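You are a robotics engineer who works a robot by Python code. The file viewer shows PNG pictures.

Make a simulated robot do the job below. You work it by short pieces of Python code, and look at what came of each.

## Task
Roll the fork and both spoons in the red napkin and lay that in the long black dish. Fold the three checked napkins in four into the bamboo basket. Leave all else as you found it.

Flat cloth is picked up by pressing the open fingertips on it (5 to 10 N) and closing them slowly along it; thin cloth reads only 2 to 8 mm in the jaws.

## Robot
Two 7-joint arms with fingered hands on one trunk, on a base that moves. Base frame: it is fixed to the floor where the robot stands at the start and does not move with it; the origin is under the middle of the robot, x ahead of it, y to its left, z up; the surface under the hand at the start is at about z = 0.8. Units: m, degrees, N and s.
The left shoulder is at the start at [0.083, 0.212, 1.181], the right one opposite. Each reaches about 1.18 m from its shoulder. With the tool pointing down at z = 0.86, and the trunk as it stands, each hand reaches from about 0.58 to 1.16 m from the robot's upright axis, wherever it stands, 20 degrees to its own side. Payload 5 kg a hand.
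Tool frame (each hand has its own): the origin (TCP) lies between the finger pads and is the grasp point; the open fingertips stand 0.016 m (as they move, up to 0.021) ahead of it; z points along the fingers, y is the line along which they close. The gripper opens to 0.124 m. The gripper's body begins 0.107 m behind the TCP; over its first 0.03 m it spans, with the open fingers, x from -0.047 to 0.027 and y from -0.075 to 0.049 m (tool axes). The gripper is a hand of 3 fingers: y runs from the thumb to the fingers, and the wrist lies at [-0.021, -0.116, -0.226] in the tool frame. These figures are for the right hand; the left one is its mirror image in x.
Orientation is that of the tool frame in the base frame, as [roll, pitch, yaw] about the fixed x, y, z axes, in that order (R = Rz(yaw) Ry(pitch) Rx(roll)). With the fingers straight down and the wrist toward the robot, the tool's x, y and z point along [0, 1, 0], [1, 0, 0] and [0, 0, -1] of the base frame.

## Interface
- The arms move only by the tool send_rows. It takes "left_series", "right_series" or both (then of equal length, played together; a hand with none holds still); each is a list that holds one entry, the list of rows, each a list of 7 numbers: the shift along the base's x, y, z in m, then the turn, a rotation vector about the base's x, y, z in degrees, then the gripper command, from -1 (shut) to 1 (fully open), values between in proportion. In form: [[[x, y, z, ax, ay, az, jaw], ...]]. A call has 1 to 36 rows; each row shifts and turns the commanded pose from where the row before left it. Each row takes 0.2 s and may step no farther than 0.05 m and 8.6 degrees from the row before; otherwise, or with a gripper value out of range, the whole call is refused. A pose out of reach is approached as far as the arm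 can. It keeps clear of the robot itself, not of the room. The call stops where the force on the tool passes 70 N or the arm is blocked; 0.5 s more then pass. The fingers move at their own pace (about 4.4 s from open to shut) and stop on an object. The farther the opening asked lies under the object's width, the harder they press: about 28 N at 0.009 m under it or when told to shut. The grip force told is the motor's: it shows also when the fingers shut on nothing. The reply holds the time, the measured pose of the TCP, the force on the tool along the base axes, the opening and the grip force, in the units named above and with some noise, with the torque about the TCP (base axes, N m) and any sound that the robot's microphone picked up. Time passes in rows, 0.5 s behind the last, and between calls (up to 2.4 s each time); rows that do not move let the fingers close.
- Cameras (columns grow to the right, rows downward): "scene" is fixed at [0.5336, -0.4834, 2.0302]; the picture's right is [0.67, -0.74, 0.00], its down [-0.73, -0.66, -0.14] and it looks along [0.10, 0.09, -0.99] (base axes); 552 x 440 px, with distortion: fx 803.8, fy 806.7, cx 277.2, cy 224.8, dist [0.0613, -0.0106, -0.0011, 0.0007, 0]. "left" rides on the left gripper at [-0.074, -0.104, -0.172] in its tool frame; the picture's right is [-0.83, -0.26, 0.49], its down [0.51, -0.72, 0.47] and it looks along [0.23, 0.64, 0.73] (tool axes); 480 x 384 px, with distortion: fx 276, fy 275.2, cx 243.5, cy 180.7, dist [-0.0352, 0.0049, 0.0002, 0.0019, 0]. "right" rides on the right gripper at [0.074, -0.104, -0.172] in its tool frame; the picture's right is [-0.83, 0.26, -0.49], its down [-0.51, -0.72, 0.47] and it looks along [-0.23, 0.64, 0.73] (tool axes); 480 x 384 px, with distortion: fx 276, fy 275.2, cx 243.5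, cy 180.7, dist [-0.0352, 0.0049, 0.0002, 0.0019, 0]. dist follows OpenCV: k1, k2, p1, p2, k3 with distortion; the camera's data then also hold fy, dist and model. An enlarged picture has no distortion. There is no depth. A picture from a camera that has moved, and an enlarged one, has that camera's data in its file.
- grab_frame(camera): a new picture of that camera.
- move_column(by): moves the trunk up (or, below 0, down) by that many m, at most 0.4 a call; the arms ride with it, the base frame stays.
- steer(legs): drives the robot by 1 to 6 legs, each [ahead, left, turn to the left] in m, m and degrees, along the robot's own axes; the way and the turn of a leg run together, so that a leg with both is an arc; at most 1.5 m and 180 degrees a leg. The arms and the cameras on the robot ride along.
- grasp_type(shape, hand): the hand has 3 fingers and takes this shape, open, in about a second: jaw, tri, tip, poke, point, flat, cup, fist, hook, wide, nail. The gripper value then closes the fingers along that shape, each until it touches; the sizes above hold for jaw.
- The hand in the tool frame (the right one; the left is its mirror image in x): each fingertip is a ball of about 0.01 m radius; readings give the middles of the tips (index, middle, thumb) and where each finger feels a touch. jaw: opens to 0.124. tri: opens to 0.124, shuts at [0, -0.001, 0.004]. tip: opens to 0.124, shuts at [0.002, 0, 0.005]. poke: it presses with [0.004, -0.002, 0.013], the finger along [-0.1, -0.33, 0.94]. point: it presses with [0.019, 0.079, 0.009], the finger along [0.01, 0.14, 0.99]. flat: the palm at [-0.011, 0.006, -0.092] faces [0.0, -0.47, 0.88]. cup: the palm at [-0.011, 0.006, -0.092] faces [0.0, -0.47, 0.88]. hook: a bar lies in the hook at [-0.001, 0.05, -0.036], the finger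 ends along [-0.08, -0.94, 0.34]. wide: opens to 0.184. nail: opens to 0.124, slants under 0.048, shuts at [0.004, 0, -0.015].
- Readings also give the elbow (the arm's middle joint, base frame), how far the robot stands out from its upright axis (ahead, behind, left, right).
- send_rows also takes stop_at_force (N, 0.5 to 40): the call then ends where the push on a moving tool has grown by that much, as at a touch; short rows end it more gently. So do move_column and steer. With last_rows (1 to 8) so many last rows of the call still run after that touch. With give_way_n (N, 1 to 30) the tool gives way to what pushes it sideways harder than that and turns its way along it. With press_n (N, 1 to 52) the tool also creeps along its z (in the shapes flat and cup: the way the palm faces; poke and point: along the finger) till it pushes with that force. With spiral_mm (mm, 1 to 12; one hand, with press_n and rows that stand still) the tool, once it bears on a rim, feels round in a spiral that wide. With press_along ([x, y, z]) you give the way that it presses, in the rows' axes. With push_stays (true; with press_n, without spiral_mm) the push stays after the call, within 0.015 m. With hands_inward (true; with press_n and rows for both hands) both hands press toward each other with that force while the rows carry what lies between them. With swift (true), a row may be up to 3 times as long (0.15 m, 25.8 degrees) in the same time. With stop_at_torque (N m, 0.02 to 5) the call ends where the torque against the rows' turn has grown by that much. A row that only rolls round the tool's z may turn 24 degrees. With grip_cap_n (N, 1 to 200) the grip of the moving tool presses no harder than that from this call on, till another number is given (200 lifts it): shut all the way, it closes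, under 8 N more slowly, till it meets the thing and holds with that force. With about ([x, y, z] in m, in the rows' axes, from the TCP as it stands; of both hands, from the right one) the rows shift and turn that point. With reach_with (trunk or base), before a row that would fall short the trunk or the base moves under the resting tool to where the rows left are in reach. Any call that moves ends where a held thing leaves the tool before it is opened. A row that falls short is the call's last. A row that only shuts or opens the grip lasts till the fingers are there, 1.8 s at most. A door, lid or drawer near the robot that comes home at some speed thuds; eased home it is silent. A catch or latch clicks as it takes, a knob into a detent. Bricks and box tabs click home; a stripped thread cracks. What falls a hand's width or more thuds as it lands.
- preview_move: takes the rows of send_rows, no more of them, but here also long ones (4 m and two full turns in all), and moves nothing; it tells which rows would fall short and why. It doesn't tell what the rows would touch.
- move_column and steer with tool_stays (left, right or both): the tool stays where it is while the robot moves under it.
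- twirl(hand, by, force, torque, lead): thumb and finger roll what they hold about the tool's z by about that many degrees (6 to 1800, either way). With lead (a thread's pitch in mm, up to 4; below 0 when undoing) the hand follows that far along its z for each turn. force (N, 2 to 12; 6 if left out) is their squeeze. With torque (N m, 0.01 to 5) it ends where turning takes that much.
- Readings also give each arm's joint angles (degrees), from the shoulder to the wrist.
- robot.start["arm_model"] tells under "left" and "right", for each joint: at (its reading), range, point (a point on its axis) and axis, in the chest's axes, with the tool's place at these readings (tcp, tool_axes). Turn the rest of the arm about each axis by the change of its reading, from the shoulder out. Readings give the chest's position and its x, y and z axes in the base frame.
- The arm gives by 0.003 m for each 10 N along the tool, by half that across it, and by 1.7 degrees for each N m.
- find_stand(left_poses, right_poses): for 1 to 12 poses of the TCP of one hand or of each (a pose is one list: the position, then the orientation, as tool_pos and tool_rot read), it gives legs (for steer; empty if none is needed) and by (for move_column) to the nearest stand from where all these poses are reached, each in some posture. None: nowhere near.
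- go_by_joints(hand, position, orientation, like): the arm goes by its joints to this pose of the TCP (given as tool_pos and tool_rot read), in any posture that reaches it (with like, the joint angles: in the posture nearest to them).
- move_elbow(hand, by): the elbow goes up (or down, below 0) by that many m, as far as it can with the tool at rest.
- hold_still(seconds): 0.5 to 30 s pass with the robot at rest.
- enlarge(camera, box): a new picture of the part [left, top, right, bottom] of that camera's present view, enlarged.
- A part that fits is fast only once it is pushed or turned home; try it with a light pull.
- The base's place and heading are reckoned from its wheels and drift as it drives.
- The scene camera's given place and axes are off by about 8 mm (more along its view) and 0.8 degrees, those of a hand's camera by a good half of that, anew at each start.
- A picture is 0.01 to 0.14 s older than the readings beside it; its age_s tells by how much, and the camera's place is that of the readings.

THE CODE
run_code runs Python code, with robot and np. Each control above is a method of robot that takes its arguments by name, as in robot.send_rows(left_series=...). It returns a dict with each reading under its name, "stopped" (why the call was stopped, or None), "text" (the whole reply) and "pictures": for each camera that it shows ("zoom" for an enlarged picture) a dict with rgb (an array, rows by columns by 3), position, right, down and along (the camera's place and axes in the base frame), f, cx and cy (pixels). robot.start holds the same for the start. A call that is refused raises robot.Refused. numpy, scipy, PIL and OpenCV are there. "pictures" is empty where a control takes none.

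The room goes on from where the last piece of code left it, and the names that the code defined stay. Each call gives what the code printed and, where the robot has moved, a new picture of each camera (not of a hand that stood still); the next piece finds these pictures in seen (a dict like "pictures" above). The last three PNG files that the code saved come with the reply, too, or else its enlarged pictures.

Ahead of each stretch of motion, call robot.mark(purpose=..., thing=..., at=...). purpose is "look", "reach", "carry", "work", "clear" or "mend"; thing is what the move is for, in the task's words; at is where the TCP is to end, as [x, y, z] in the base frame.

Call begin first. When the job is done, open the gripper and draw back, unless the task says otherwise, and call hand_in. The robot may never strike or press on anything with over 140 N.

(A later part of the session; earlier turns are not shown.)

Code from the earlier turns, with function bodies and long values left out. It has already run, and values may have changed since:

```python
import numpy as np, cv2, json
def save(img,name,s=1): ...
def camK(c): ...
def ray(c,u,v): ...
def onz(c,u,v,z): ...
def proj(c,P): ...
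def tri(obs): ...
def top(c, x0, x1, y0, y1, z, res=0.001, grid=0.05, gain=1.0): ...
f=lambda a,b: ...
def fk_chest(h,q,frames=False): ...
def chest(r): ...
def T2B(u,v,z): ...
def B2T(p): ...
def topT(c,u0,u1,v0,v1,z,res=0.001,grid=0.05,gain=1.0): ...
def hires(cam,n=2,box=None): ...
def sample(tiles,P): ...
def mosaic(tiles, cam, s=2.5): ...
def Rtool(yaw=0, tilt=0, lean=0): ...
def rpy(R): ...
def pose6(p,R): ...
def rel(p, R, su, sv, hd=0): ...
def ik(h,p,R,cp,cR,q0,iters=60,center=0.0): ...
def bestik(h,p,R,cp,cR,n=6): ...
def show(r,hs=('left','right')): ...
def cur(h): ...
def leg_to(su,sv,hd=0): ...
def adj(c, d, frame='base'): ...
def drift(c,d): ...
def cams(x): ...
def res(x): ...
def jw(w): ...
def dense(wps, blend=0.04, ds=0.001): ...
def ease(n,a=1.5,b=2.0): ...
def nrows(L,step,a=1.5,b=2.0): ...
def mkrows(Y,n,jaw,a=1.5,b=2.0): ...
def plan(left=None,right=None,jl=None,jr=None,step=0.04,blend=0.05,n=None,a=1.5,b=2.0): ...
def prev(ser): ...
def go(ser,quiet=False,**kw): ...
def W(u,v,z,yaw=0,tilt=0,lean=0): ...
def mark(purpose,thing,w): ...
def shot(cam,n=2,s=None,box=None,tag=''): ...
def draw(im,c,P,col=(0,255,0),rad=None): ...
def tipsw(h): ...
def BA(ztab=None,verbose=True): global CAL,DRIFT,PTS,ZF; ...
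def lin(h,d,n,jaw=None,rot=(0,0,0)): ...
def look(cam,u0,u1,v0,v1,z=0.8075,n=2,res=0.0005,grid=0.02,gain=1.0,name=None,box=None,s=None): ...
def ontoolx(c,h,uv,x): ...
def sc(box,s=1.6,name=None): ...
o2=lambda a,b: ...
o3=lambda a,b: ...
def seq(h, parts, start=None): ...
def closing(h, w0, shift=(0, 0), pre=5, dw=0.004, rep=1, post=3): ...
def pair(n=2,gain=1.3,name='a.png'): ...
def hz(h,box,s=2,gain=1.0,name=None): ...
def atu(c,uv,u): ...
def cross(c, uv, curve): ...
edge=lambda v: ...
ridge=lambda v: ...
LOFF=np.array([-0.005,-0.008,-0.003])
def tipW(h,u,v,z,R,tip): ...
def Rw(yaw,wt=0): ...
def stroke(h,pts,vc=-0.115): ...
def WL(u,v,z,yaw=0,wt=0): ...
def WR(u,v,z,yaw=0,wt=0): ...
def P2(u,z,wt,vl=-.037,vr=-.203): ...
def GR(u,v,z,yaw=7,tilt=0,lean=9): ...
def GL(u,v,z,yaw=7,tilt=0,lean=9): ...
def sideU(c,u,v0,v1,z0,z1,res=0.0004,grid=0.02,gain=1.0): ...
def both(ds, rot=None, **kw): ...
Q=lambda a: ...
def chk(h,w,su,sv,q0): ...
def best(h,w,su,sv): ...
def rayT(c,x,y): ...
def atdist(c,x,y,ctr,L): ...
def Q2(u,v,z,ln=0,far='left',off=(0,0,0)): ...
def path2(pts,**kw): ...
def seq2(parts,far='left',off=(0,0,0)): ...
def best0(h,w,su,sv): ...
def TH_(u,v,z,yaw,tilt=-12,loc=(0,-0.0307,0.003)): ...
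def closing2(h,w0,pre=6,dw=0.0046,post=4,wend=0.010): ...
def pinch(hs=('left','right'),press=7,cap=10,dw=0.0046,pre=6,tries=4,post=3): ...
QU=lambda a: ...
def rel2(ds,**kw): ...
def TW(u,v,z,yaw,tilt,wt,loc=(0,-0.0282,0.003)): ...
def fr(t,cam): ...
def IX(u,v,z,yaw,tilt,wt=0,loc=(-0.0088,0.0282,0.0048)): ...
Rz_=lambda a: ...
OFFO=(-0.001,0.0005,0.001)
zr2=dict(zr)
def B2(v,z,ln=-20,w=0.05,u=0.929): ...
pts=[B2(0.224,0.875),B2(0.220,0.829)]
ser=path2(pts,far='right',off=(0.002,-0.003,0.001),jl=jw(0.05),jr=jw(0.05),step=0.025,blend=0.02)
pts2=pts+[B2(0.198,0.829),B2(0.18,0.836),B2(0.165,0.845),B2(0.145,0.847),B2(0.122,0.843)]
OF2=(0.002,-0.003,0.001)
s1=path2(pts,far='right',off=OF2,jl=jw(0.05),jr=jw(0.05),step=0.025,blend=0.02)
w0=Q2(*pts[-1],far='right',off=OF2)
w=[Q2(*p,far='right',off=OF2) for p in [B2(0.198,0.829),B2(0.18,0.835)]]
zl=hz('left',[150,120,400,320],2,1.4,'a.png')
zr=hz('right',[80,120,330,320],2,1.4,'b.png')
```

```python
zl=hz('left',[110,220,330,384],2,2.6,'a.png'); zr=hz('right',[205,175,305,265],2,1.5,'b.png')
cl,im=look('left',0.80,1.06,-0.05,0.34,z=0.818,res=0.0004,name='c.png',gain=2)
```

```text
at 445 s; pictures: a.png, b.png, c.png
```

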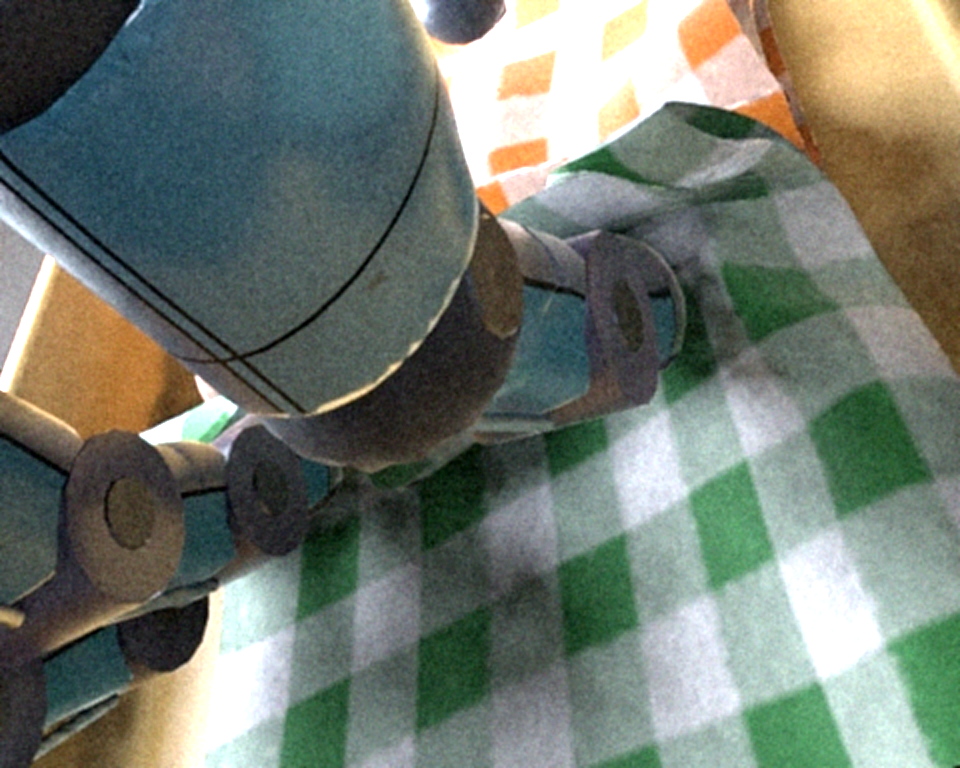

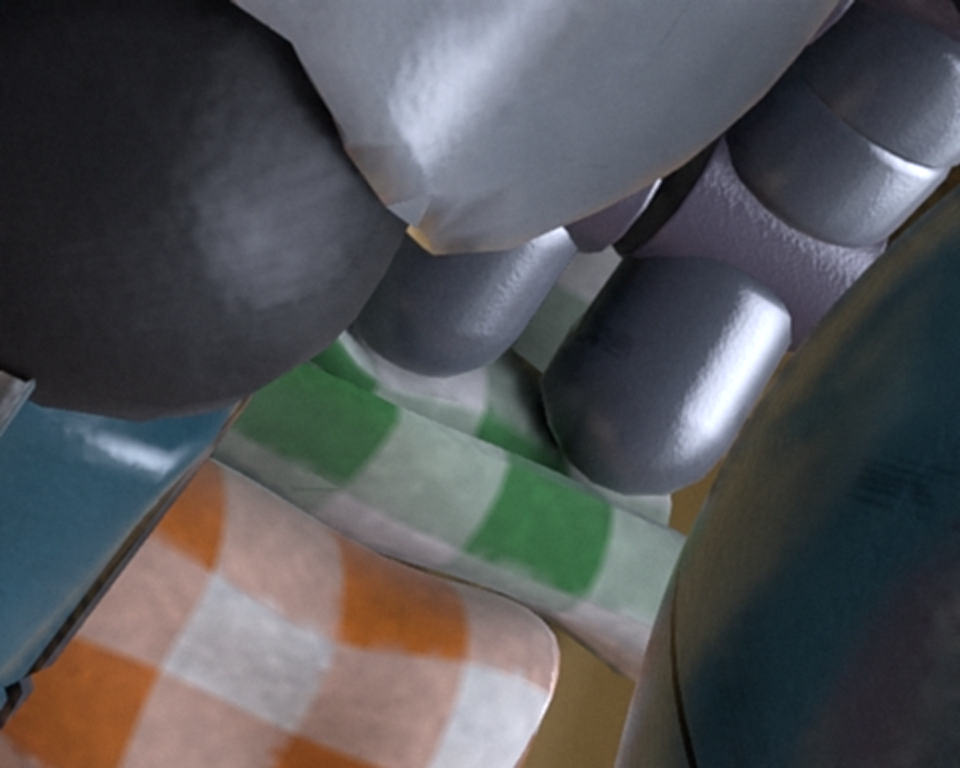

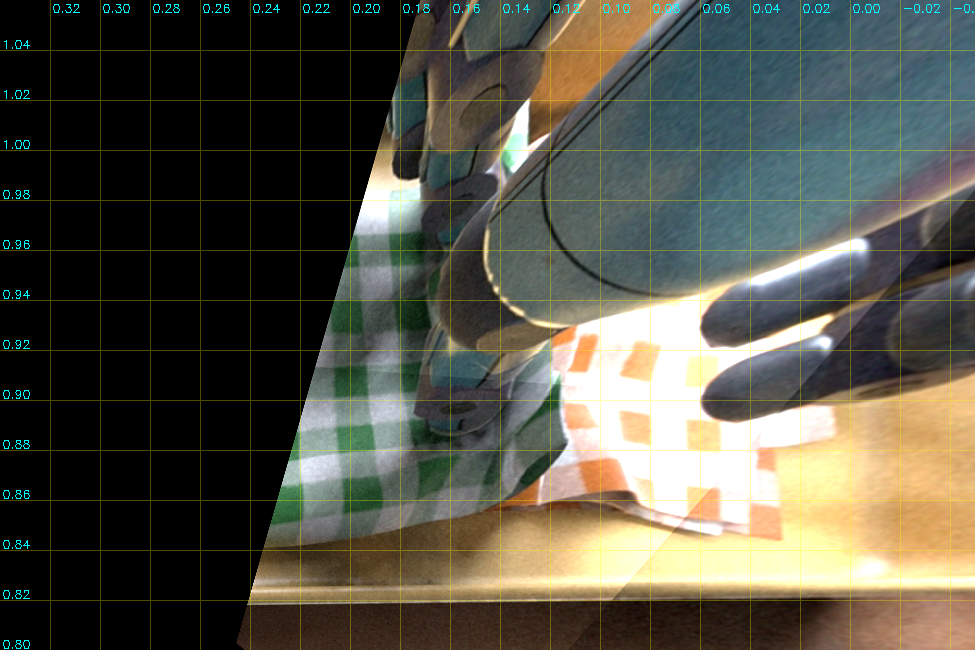

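```python
ptsb=[B2(0.166,0.836),B2(0.152,0.842),B2(0.135,0.845)]
r=go(path2(ptsb,far='right',off=(0.002,-0.001,0.004),step=0.008,blend=0.01))
for h in ('left','right'): print(h,[B2T(t).round(4) for t in tipsw(h)])
zl=hz('left',[110,200,340,384],2,2.0,'a.png'); zr=hz('right',[150,140,330,290],2,1.5,'b.png')
```

```text
t 447.3 stopped: None base [0.1076, 0.1889, -19.2] chest [0.1687, 0.1653, 1.1927]
  left T [0.8907 0.0955 0.86  ] yaw -89.9 z [-0.   -0.34 -0.94] F [ 0.  -0.1  0.1] w 0.0486 gf 0.1 q [ 94  16 -57  64 102 -65 -60] el [0.55 0.53 0.99]
  right T [0.9685 0.1029 0.8606] yaw 90.3 z [-0.   -0.34 -0.94] F [-0.6  1.4  0.4] w 0.048 gf 0.0 q [116  17 -88  46 101 -79 -64] el [ 0.59 -0.11  1.14]
  | left joints allow a turn about the tool's z of: [70.0, -110.0]
  | right joints allow a turn about the tool's z of: [90.0, -20.0]
  wall 11 s
left [array([0.8826, 0.0619, 0.8665]), array([0.9067, 0.0603, 0.8671]), array([0.8922, 0.1279, 0.8438])]
right [array([0.9596, 0.1332, 0.8442]), array([0.9843, 0.1335, 0.8447]), array([0.9689, 0.0677, 0.8688])]
at 447 s; pictures: scene, right, left, a.png, b.png
```

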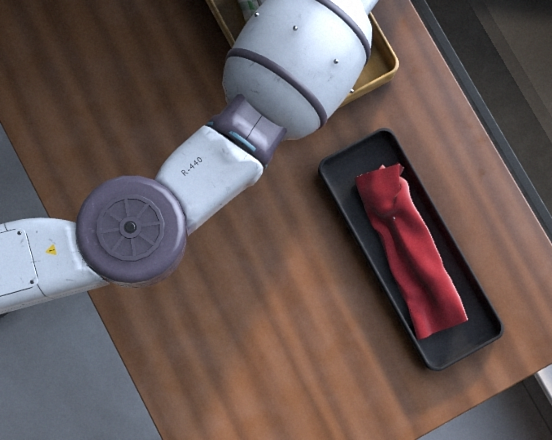

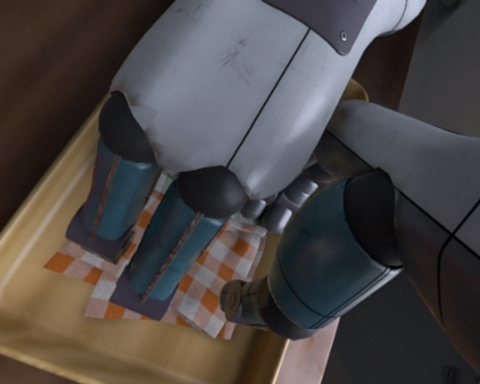

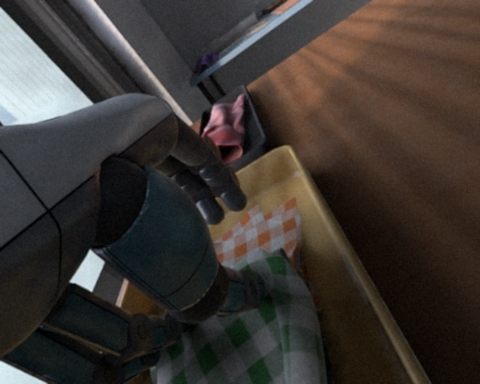

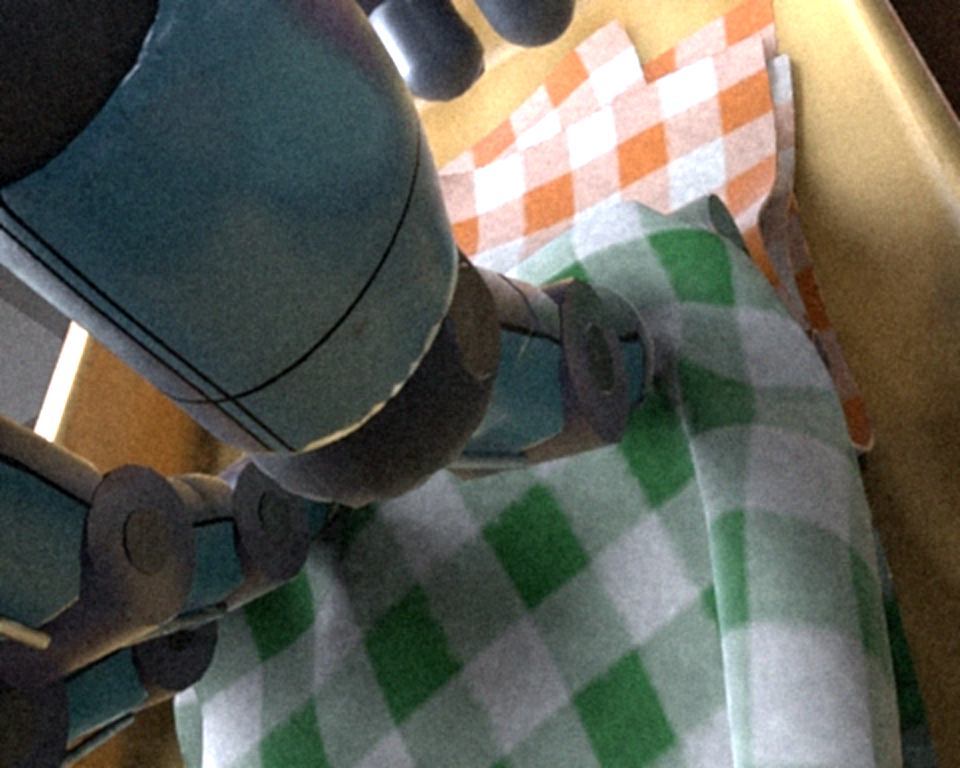

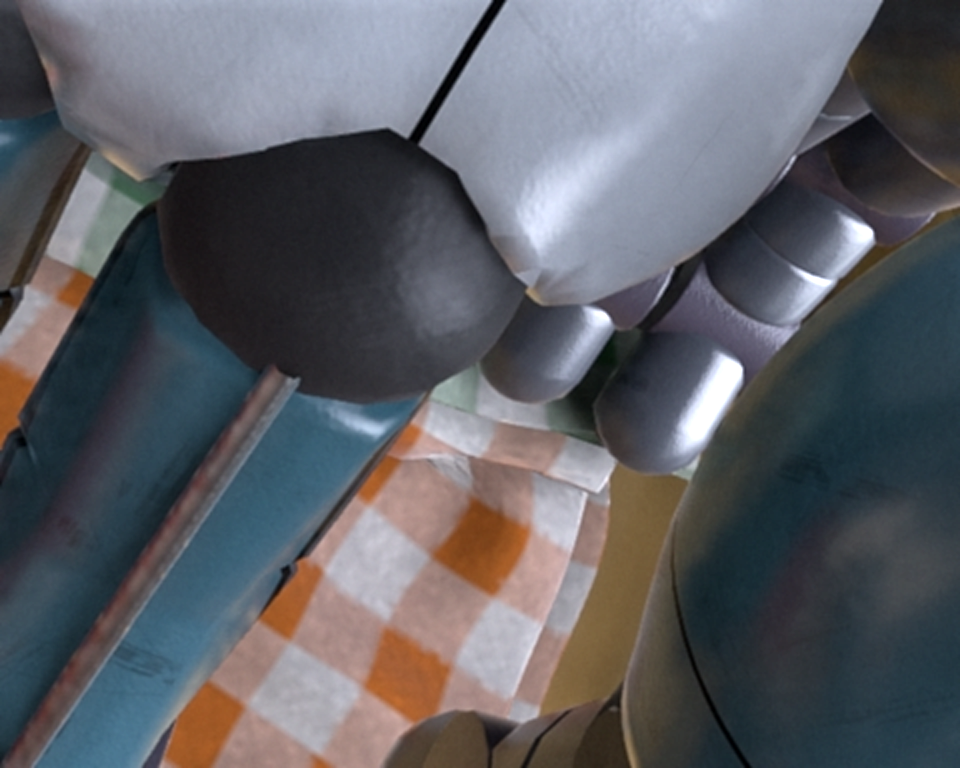

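```python
mark('clear','green checked napkin',T2B(0.969,0.12,0.95))
r=go(path2([(0.929,0.103,0.885,-20),(0.929,0.16,0.96,0)],far='right',off=(0.002,0.02,0.004),step=0.03,blend=0.03))
cl,im=look('left',0.80,1.06,-0.05,0.34,z=0.818,res=0.0004,name='a.png',gain=1.3)
cr,im=look('right',0.80,1.06,-0.05,0.34,z=0.821,res=0.0004,name='b.png',gain=1.2)
save(np.clip(cl['rgb']*1.3,0,255),'c.png')
```

```text
t 449.1 stopped: None base [0.1076, 0.1889, -19.2] chest [0.1687, 0.1656, 1.1934]
  left T [0.8911 0.1744 0.9601] yaw -89.9 z [ 0.   -0.01 -1.  ] F [-0.2 -0.1  0.2] w 0.0486 gf 0.0 q [107  20 -63  68  96 -79 -47] el [0.57 0.56 1.09]
  right T [0.9693 0.1599 0.96  ] yaw 89.8 z [ 0.   -0.01 -1.  ] F [-0.2  0.2 -0.1] w 0.048 gf 0.0 q [116  20 -77  48 112 -78 -64] el [ 0.58 -0.13  1.15]
  | left joints allow a turn about the tool's z of: [70.0, -110.0]
  | right joints allow a turn about the tool's z of: [90.0, -20.0]
  wall 7 s
at 449 s; pictures: scene, right, left, a.png, b.png, c.png
```

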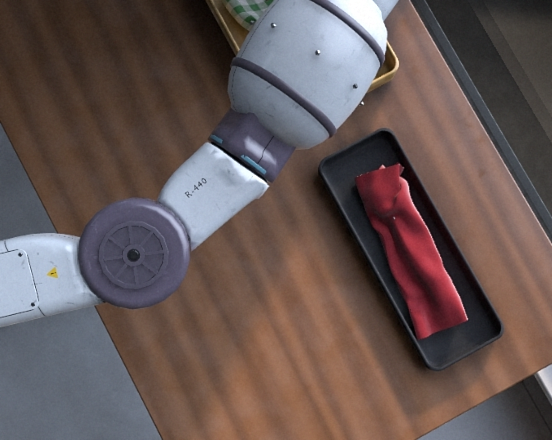

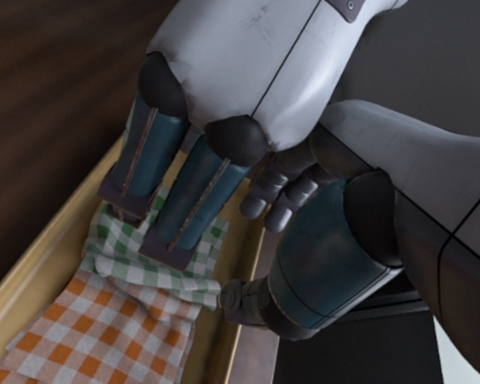

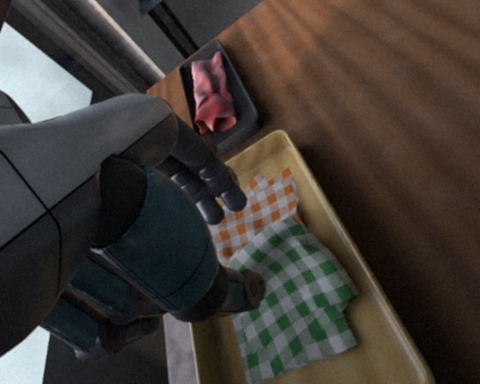

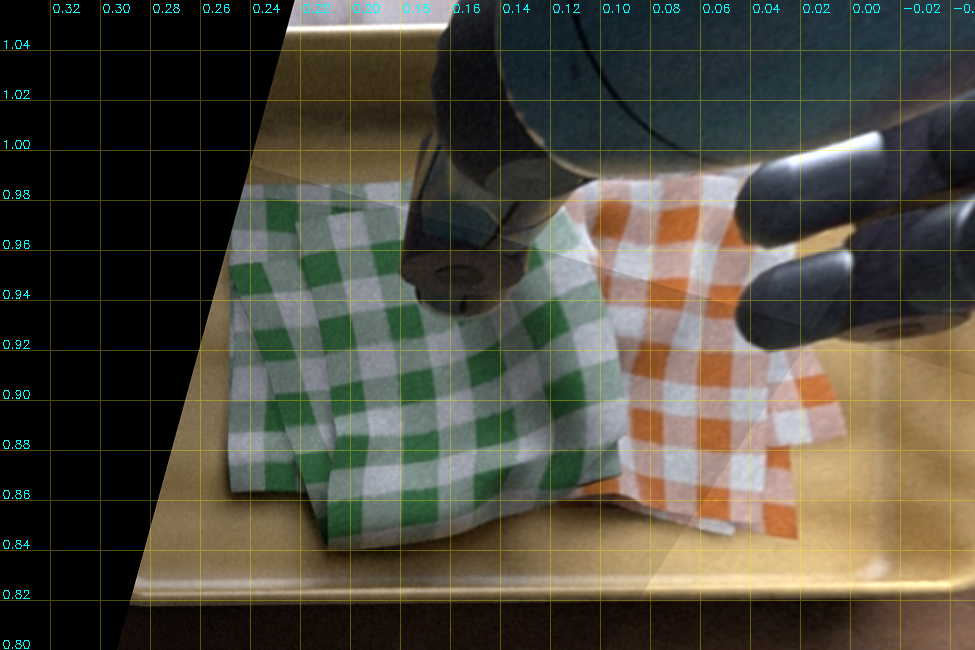

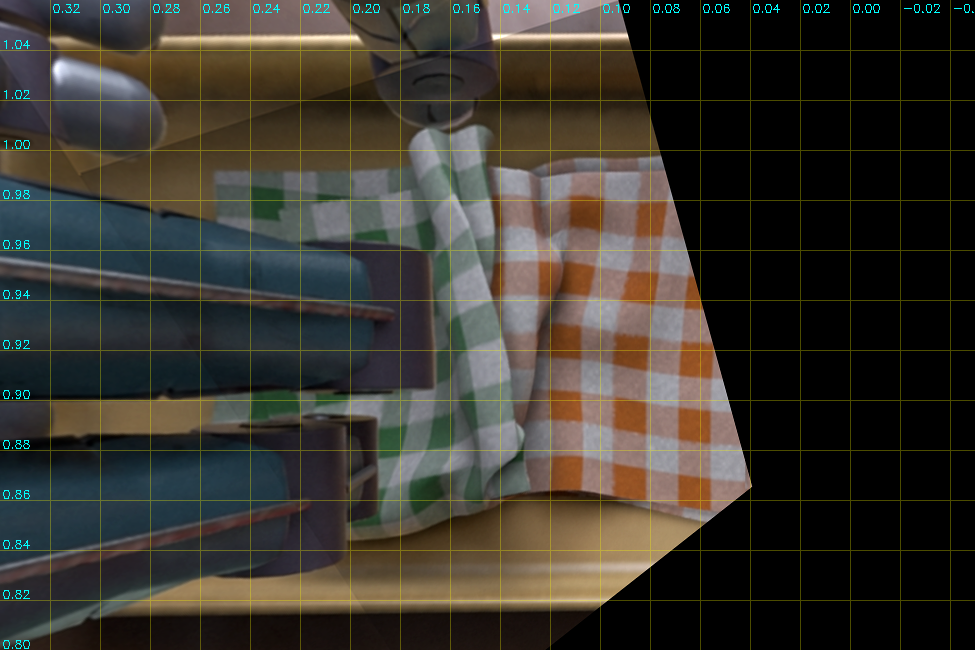

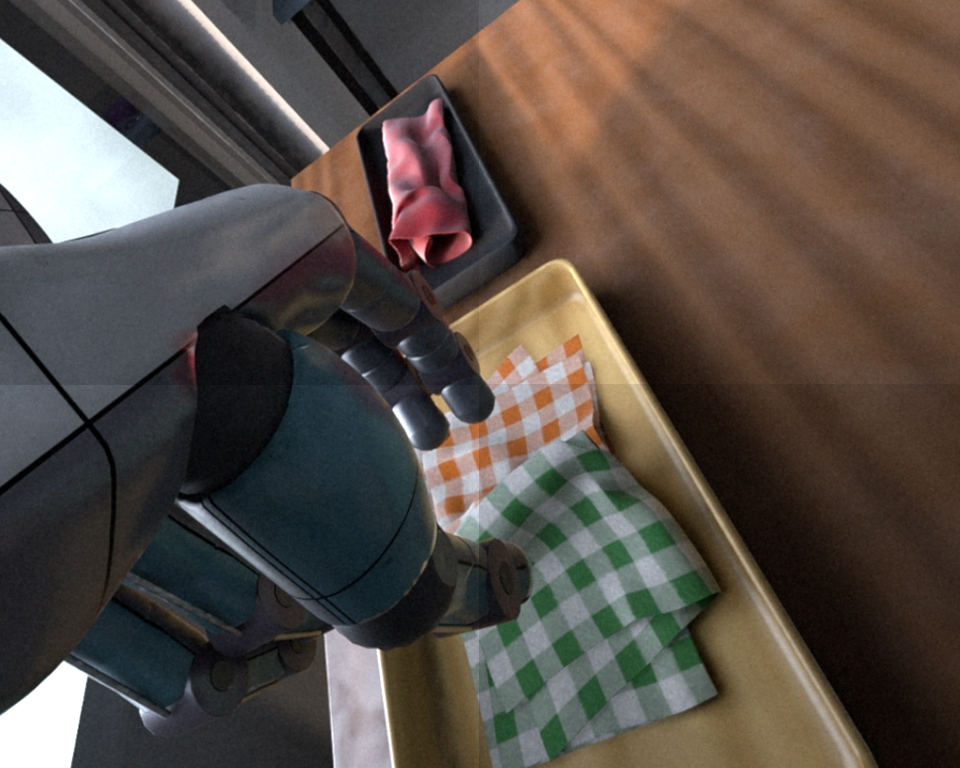

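```python
zl=hz('left',[190,185,390,384],2,1.6,'a.png'); zr=hz('right',[60,200,250,360],2,1.5,'b.png')
zs=sc([190,0,330,90],2,'c.png')
```

```text
at 449 s; pictures: a.png, b.png, c.png
```

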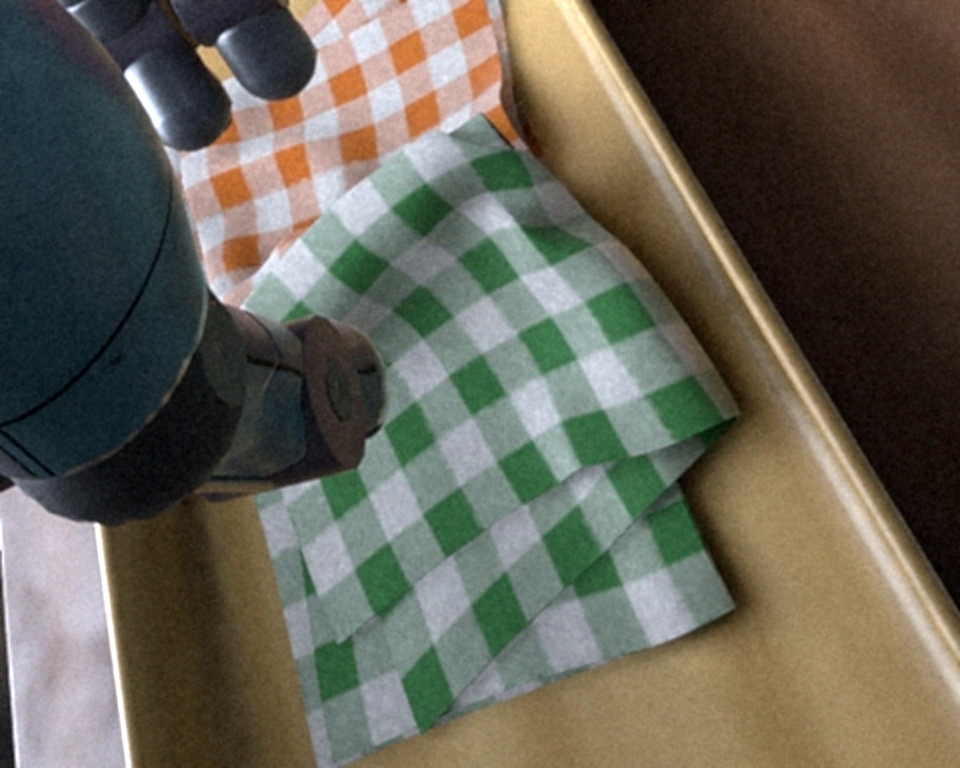

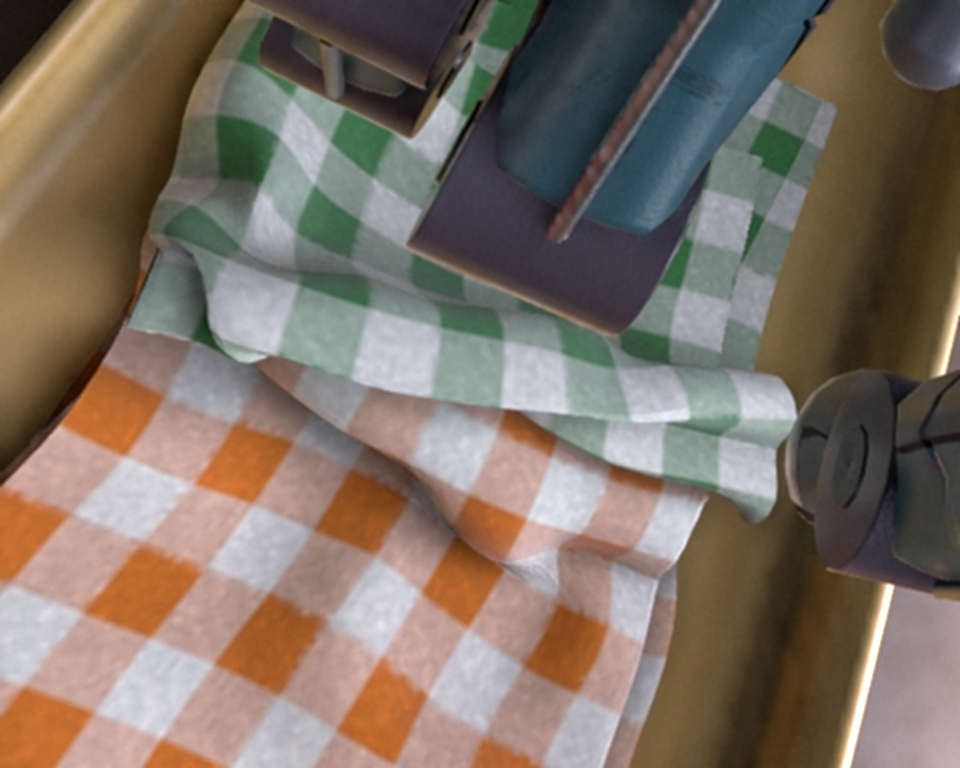

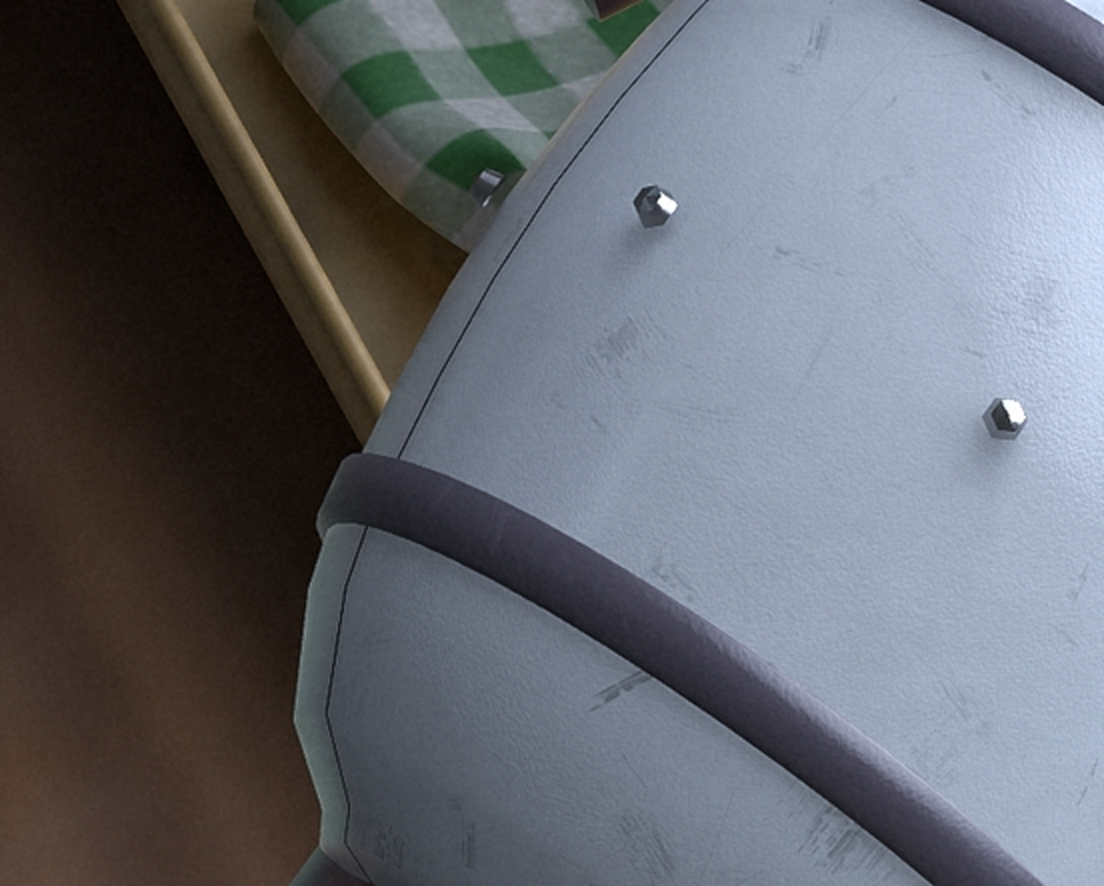

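```python
zr2=dict(zr); zr2['position']=zr['position']+T2B(-0.001,-0.007,-0.003)
for nm,a,b in [('near sq',(500,168),(195,230)),('sq2',(420,208),(335,292)),('sq3',(357,267),(470,320)),('corner',(482,116),(130,326)),('in1',(490,265),(328,228)),('in0',(553,242),(245,155)),('in2',(545,345),(365,140)),('tl far',(340,640),(760,157)),('bot far',(318,765),(833,105)),('sqf',(335,670),(778,147))]:
    X,e=tri([(zl,*a),(zr2,*b)]); print(nm,B2T(X).round(4),np.round(e,4))
for nm,a in [('far lobe1',(790,400)),('far lobe2',(765,515)),('or edge far',(705,495)),('or bump',(505,560)),('or bump near',(262,362))]:
    print(nm,[B2T(onz(zr2,*a,z)).round(3)[:2] for z in (0.812,0.82,0.83,0.84)])
```

```text
near sq [0.8659 0.133  0.8545] [0.0006 0.0006]
sq2 [0.8933 0.133  0.8553] [0.0013 0.0013]
sq3 [0.919  0.1394 0.8532] [0.0014 0.0014]
corner [0.8653 0.1139 0.8523] [0.0012 0.0012]
in1 [0.8853 0.1497 0.8347] [0.0016 0.0016]
in0 [0.8638 0.1542 0.8402] [0.0012 0.0012]
in2 [0.8818 0.1742 0.8243] [0.0017 0.0017]
tl far [0.9732 0.2217 0.8163] [0.0019 0.0019]
bot far [0.9882 0.2473 0.8168] [0.0016 0.0016]
sqf [0.9775 0.2278 0.8149] [0.0017 0.0017]
far lobe1 [array([1.007, 0.168]), array([1.004, 0.165]), array([1.   , 0.162]), array([0.997, 0.158])]
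far lobe2 [array([1.01, 0.14]), array([1.007, 0.138]), array([1.003, 0.136]), array([0.999, 0.133])]
or edge far [array([0.994, 0.139]), array([0.991, 0.137]), array([0.988, 0.134]), array([0.985, 0.132])]
or bump [array([0.955, 0.11 ]), array([0.954, 0.109]), array([0.952, 0.107]), array([0.95 , 0.105])]
or bump near [array([0.89 , 0.126]), array([0.89 , 0.125]), array([0.89 , 0.122]), array([0.89, 0.12])]
at 449 s; pictures: none, as the robot has not moved
```

```python
ser=plan([W(0.90,0.30,0.975,-90),W(0.90,0.42,0.96,-90)],[W(0.965,0.15,0.96,80),W(0.94,0.17,0.95,35),W(0.926,0.197,0.90,0),W(0.926,0.197,0.855,0)],jl=jw(0.05),jr=jw(0.075),step=0.035,blend=0.05)
r=prev(ser)
```

```text
preview [18, 18] every row is in reach
left fingertips at the last pose, as now bent (base frame): [[0.969, 0.068, 0.955], [0.991, 0.059, 0.955], [1.001, 0.131, 0.956]]
right fingertips at the last pose, as now bent (base frame): [[0.974, -0.125, 0.85], [0.966, -0.148, 0.85], [0.905, -0.109, 0.851]]
at 449 s; pictures: scene
```

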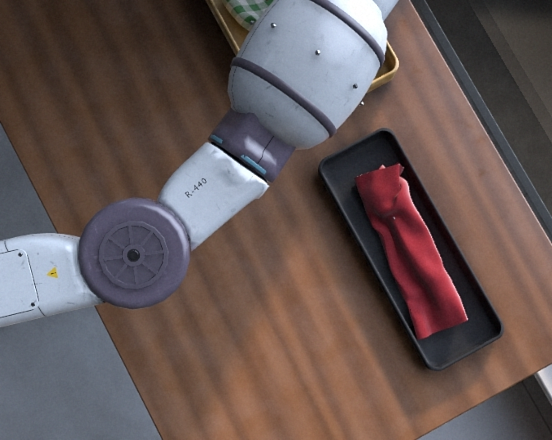

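```python
mark('mend','green checked napkin',T2B(0.926,0.197,0.8325))
r=go(ser)
print([B2T(t).round(4) for t in tipsw('right')])
cl,im=look('left',0.80,1.06,-0.05,0.34,z=0.818,res=0.0004,name='a.png',gain=1.3)
cr,im=look('right',0.80,1.06,-0.05,0.34,z=0.821,res=0.0004,name='b.png',gain=1.2)
save(np.clip(cl['rgb']*1.3,0,255),'c.png')
```

```text
t 453.3 stopped: None base [0.1076, 0.1889, -19.2] chest [0.1686, 0.1655, 1.1935]
  left T [0.8995 0.4191 0.9602] yaw -90.4 z [-0. -0. -1.] F [-0.2 -0.1  0.2] w 0.0486 gf 0.0 q [106  36 -59  67 103 -87 -63] el [0.51 0.68 1.09]
  right T [0.9264 0.198  0.8557] yaw -0.0 z [ 0.  0. -1.] F [-0.3  0.2  0. ] w 0.0746 gf 0.0 q [119  27 -99  87  53 -64  72] el [ 0.56 -0.18  1.16]
  | left joints allow a turn about the tool's z of: [100.0, -230.0]
  | right joints allow a turn about the tool's z of: [130.0, -140.0]
  wall 4 s
[array([0.9735, 0.2076, 0.8515]), array([0.9736, 0.1819, 0.8511]), array([0.8783, 0.1978, 0.8512])]
at 453 s; pictures: scene, right, left, a.png, b.png, c.png
```

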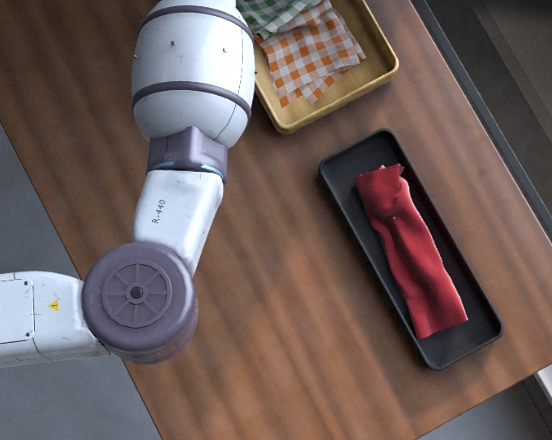

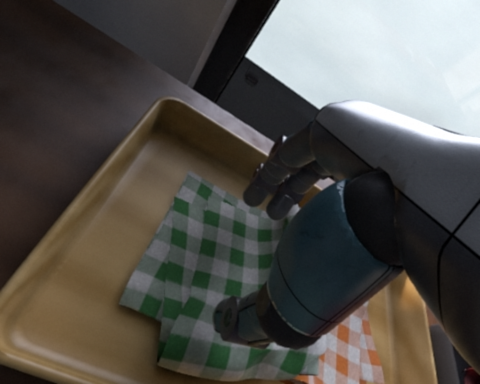

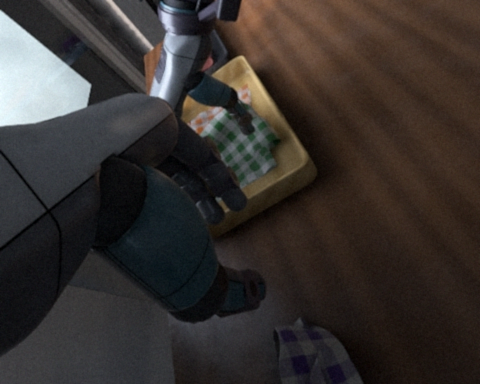

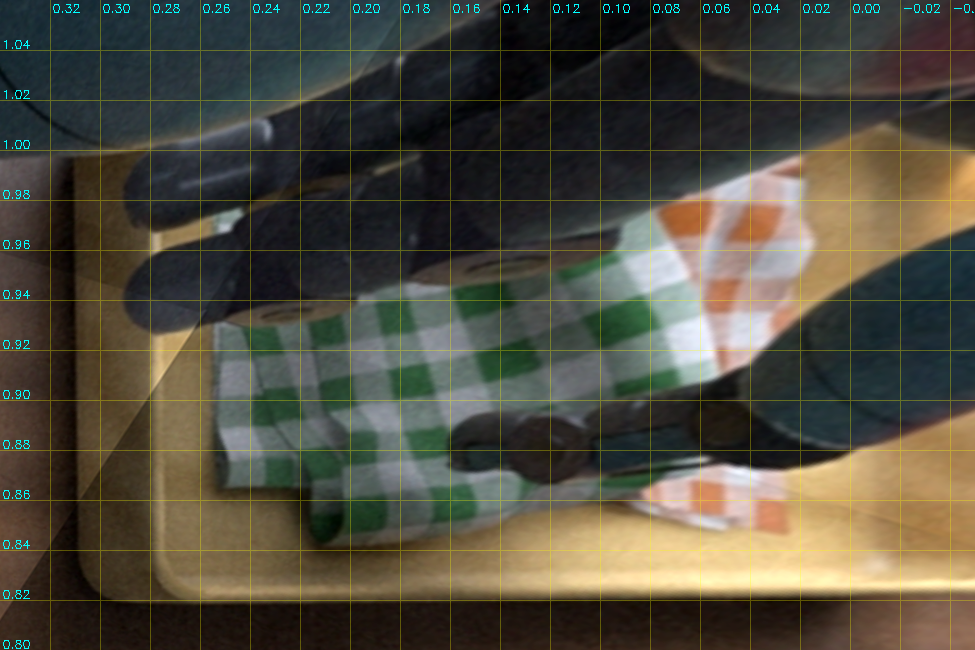

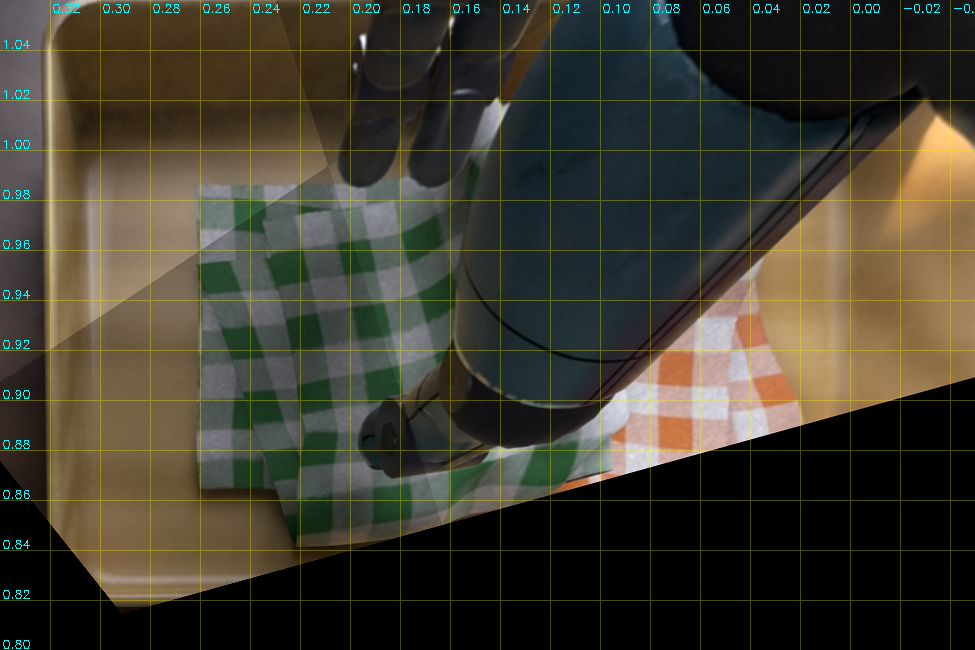

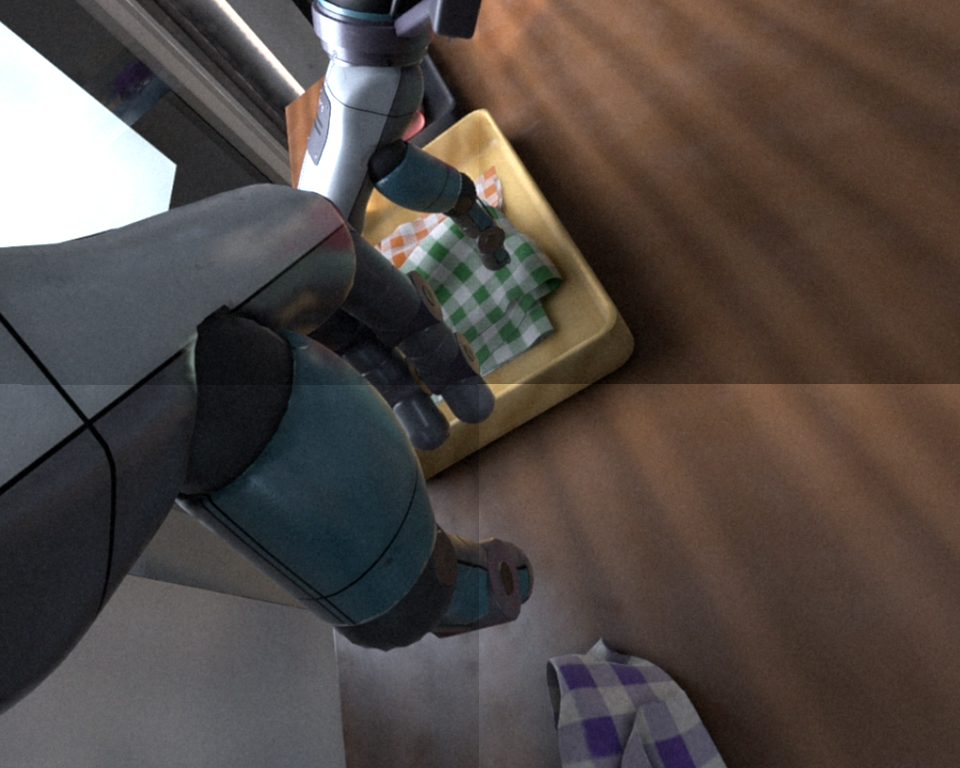

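```python
rows=seq('right',[([W(0.919,0.197,0.845),W(0.919,0.198,0.8315)],jw(0.075),5,dict(blend=0.005,b=1.5)),([W(0.919,0.228,0.8315)],jw(0.075),6,{})])
r=go({'right_series':[rows]})
cr,im=look('right',0.80,1.06,-0.05,0.34,z=0.821,res=0.0004,name='b.png',gain=1.3)
zs=sc([210,0,400,140],1.6,'a.png')
```

```text
t 455.9 stopped: None base [0.1076, 0.1889, -19.2] chest [0.1689, 0.1655, 1.1924]
  right T [0.9188 0.228  0.8306] yaw -0.0 z [ 0. -0. -1.] F [-0.3  0.1 -0.2] w 0.0746 gf 0.1 q [ 118   24 -100   86   51  -64   75] el [ 0.57 -0.16  1.15]
  | right joints allow a turn about the tool's z of: [70.0, -130.0]
  wall 17 s
at 456 s; pictures: scene, right, b.png, a.png
```

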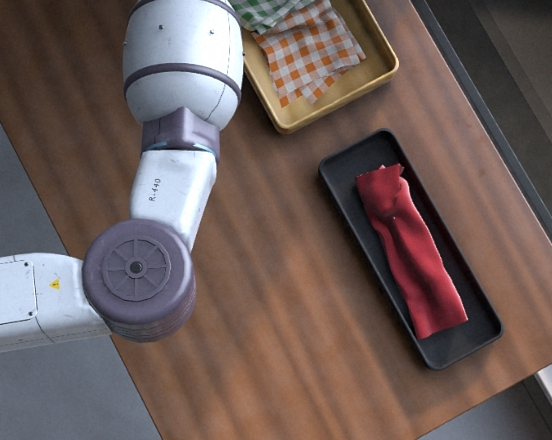

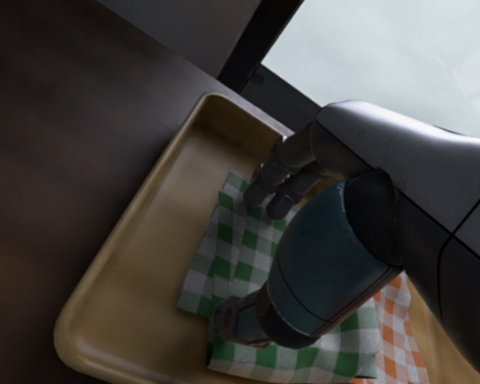

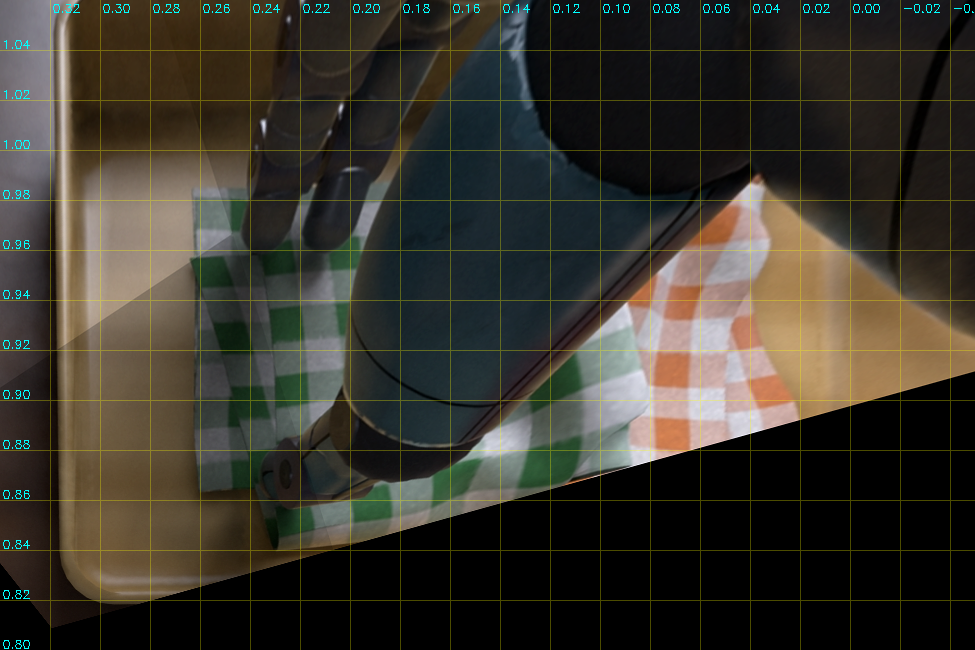

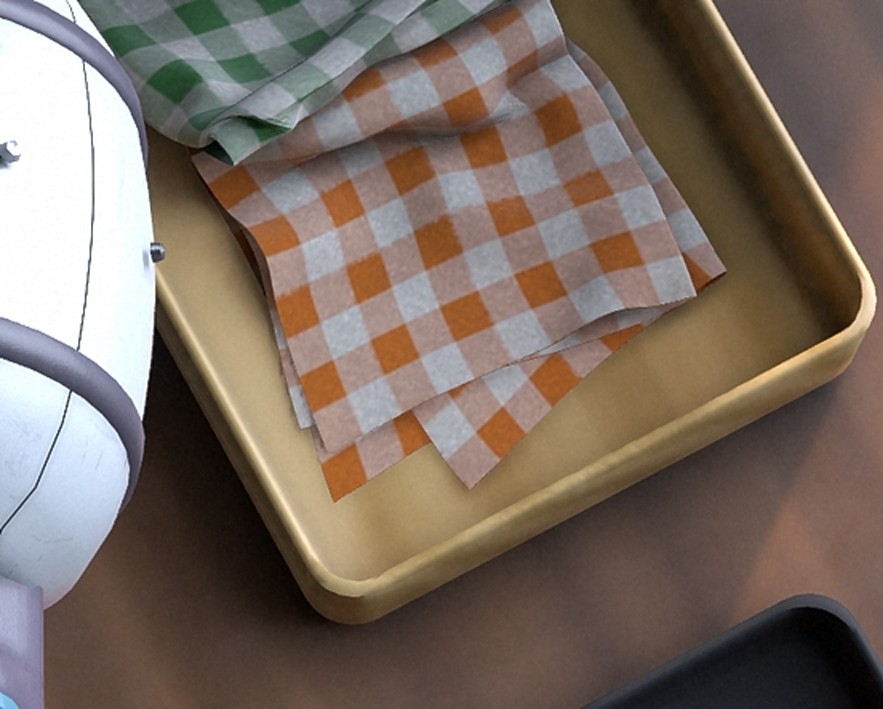

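```python
rows=lin('right',(0,0,0),4)+lin('right',(0,0.028,0),7)
r=go({'right_series':[rows]},press_n=3,press_along=[0,0,-1])
cr,im=look('right',0.80,1.06,-0.05,0.34,z=0.821,res=0.0004,name='b.png',gain=1.3)
zs=sc([210,0,400,140],1.6,'a.png'); zl=hz('left',[150,60,330,220],2,1.5,'c.png')
```

```text
t 458.6 stopped: None base [0.1076, 0.1889, -19.2] chest [0.1684, 0.1655, 1.1925]
  right T [0.9185 0.2558 0.8262] yaw -0.2 z [ 0.01 -0.   -1.  ] F [-0.1 -1.4  3.8] w 0.0755 gf 0.1 q [ 117   21 -100   84   50  -65   76] el [ 0.58 -0.14  1.14]
  | right joints allow a turn about the tool's z of: [60.0, -130.0]
  wall 16 s
at 459 s; pictures: scene, right, b.png, a.png, c.png
```

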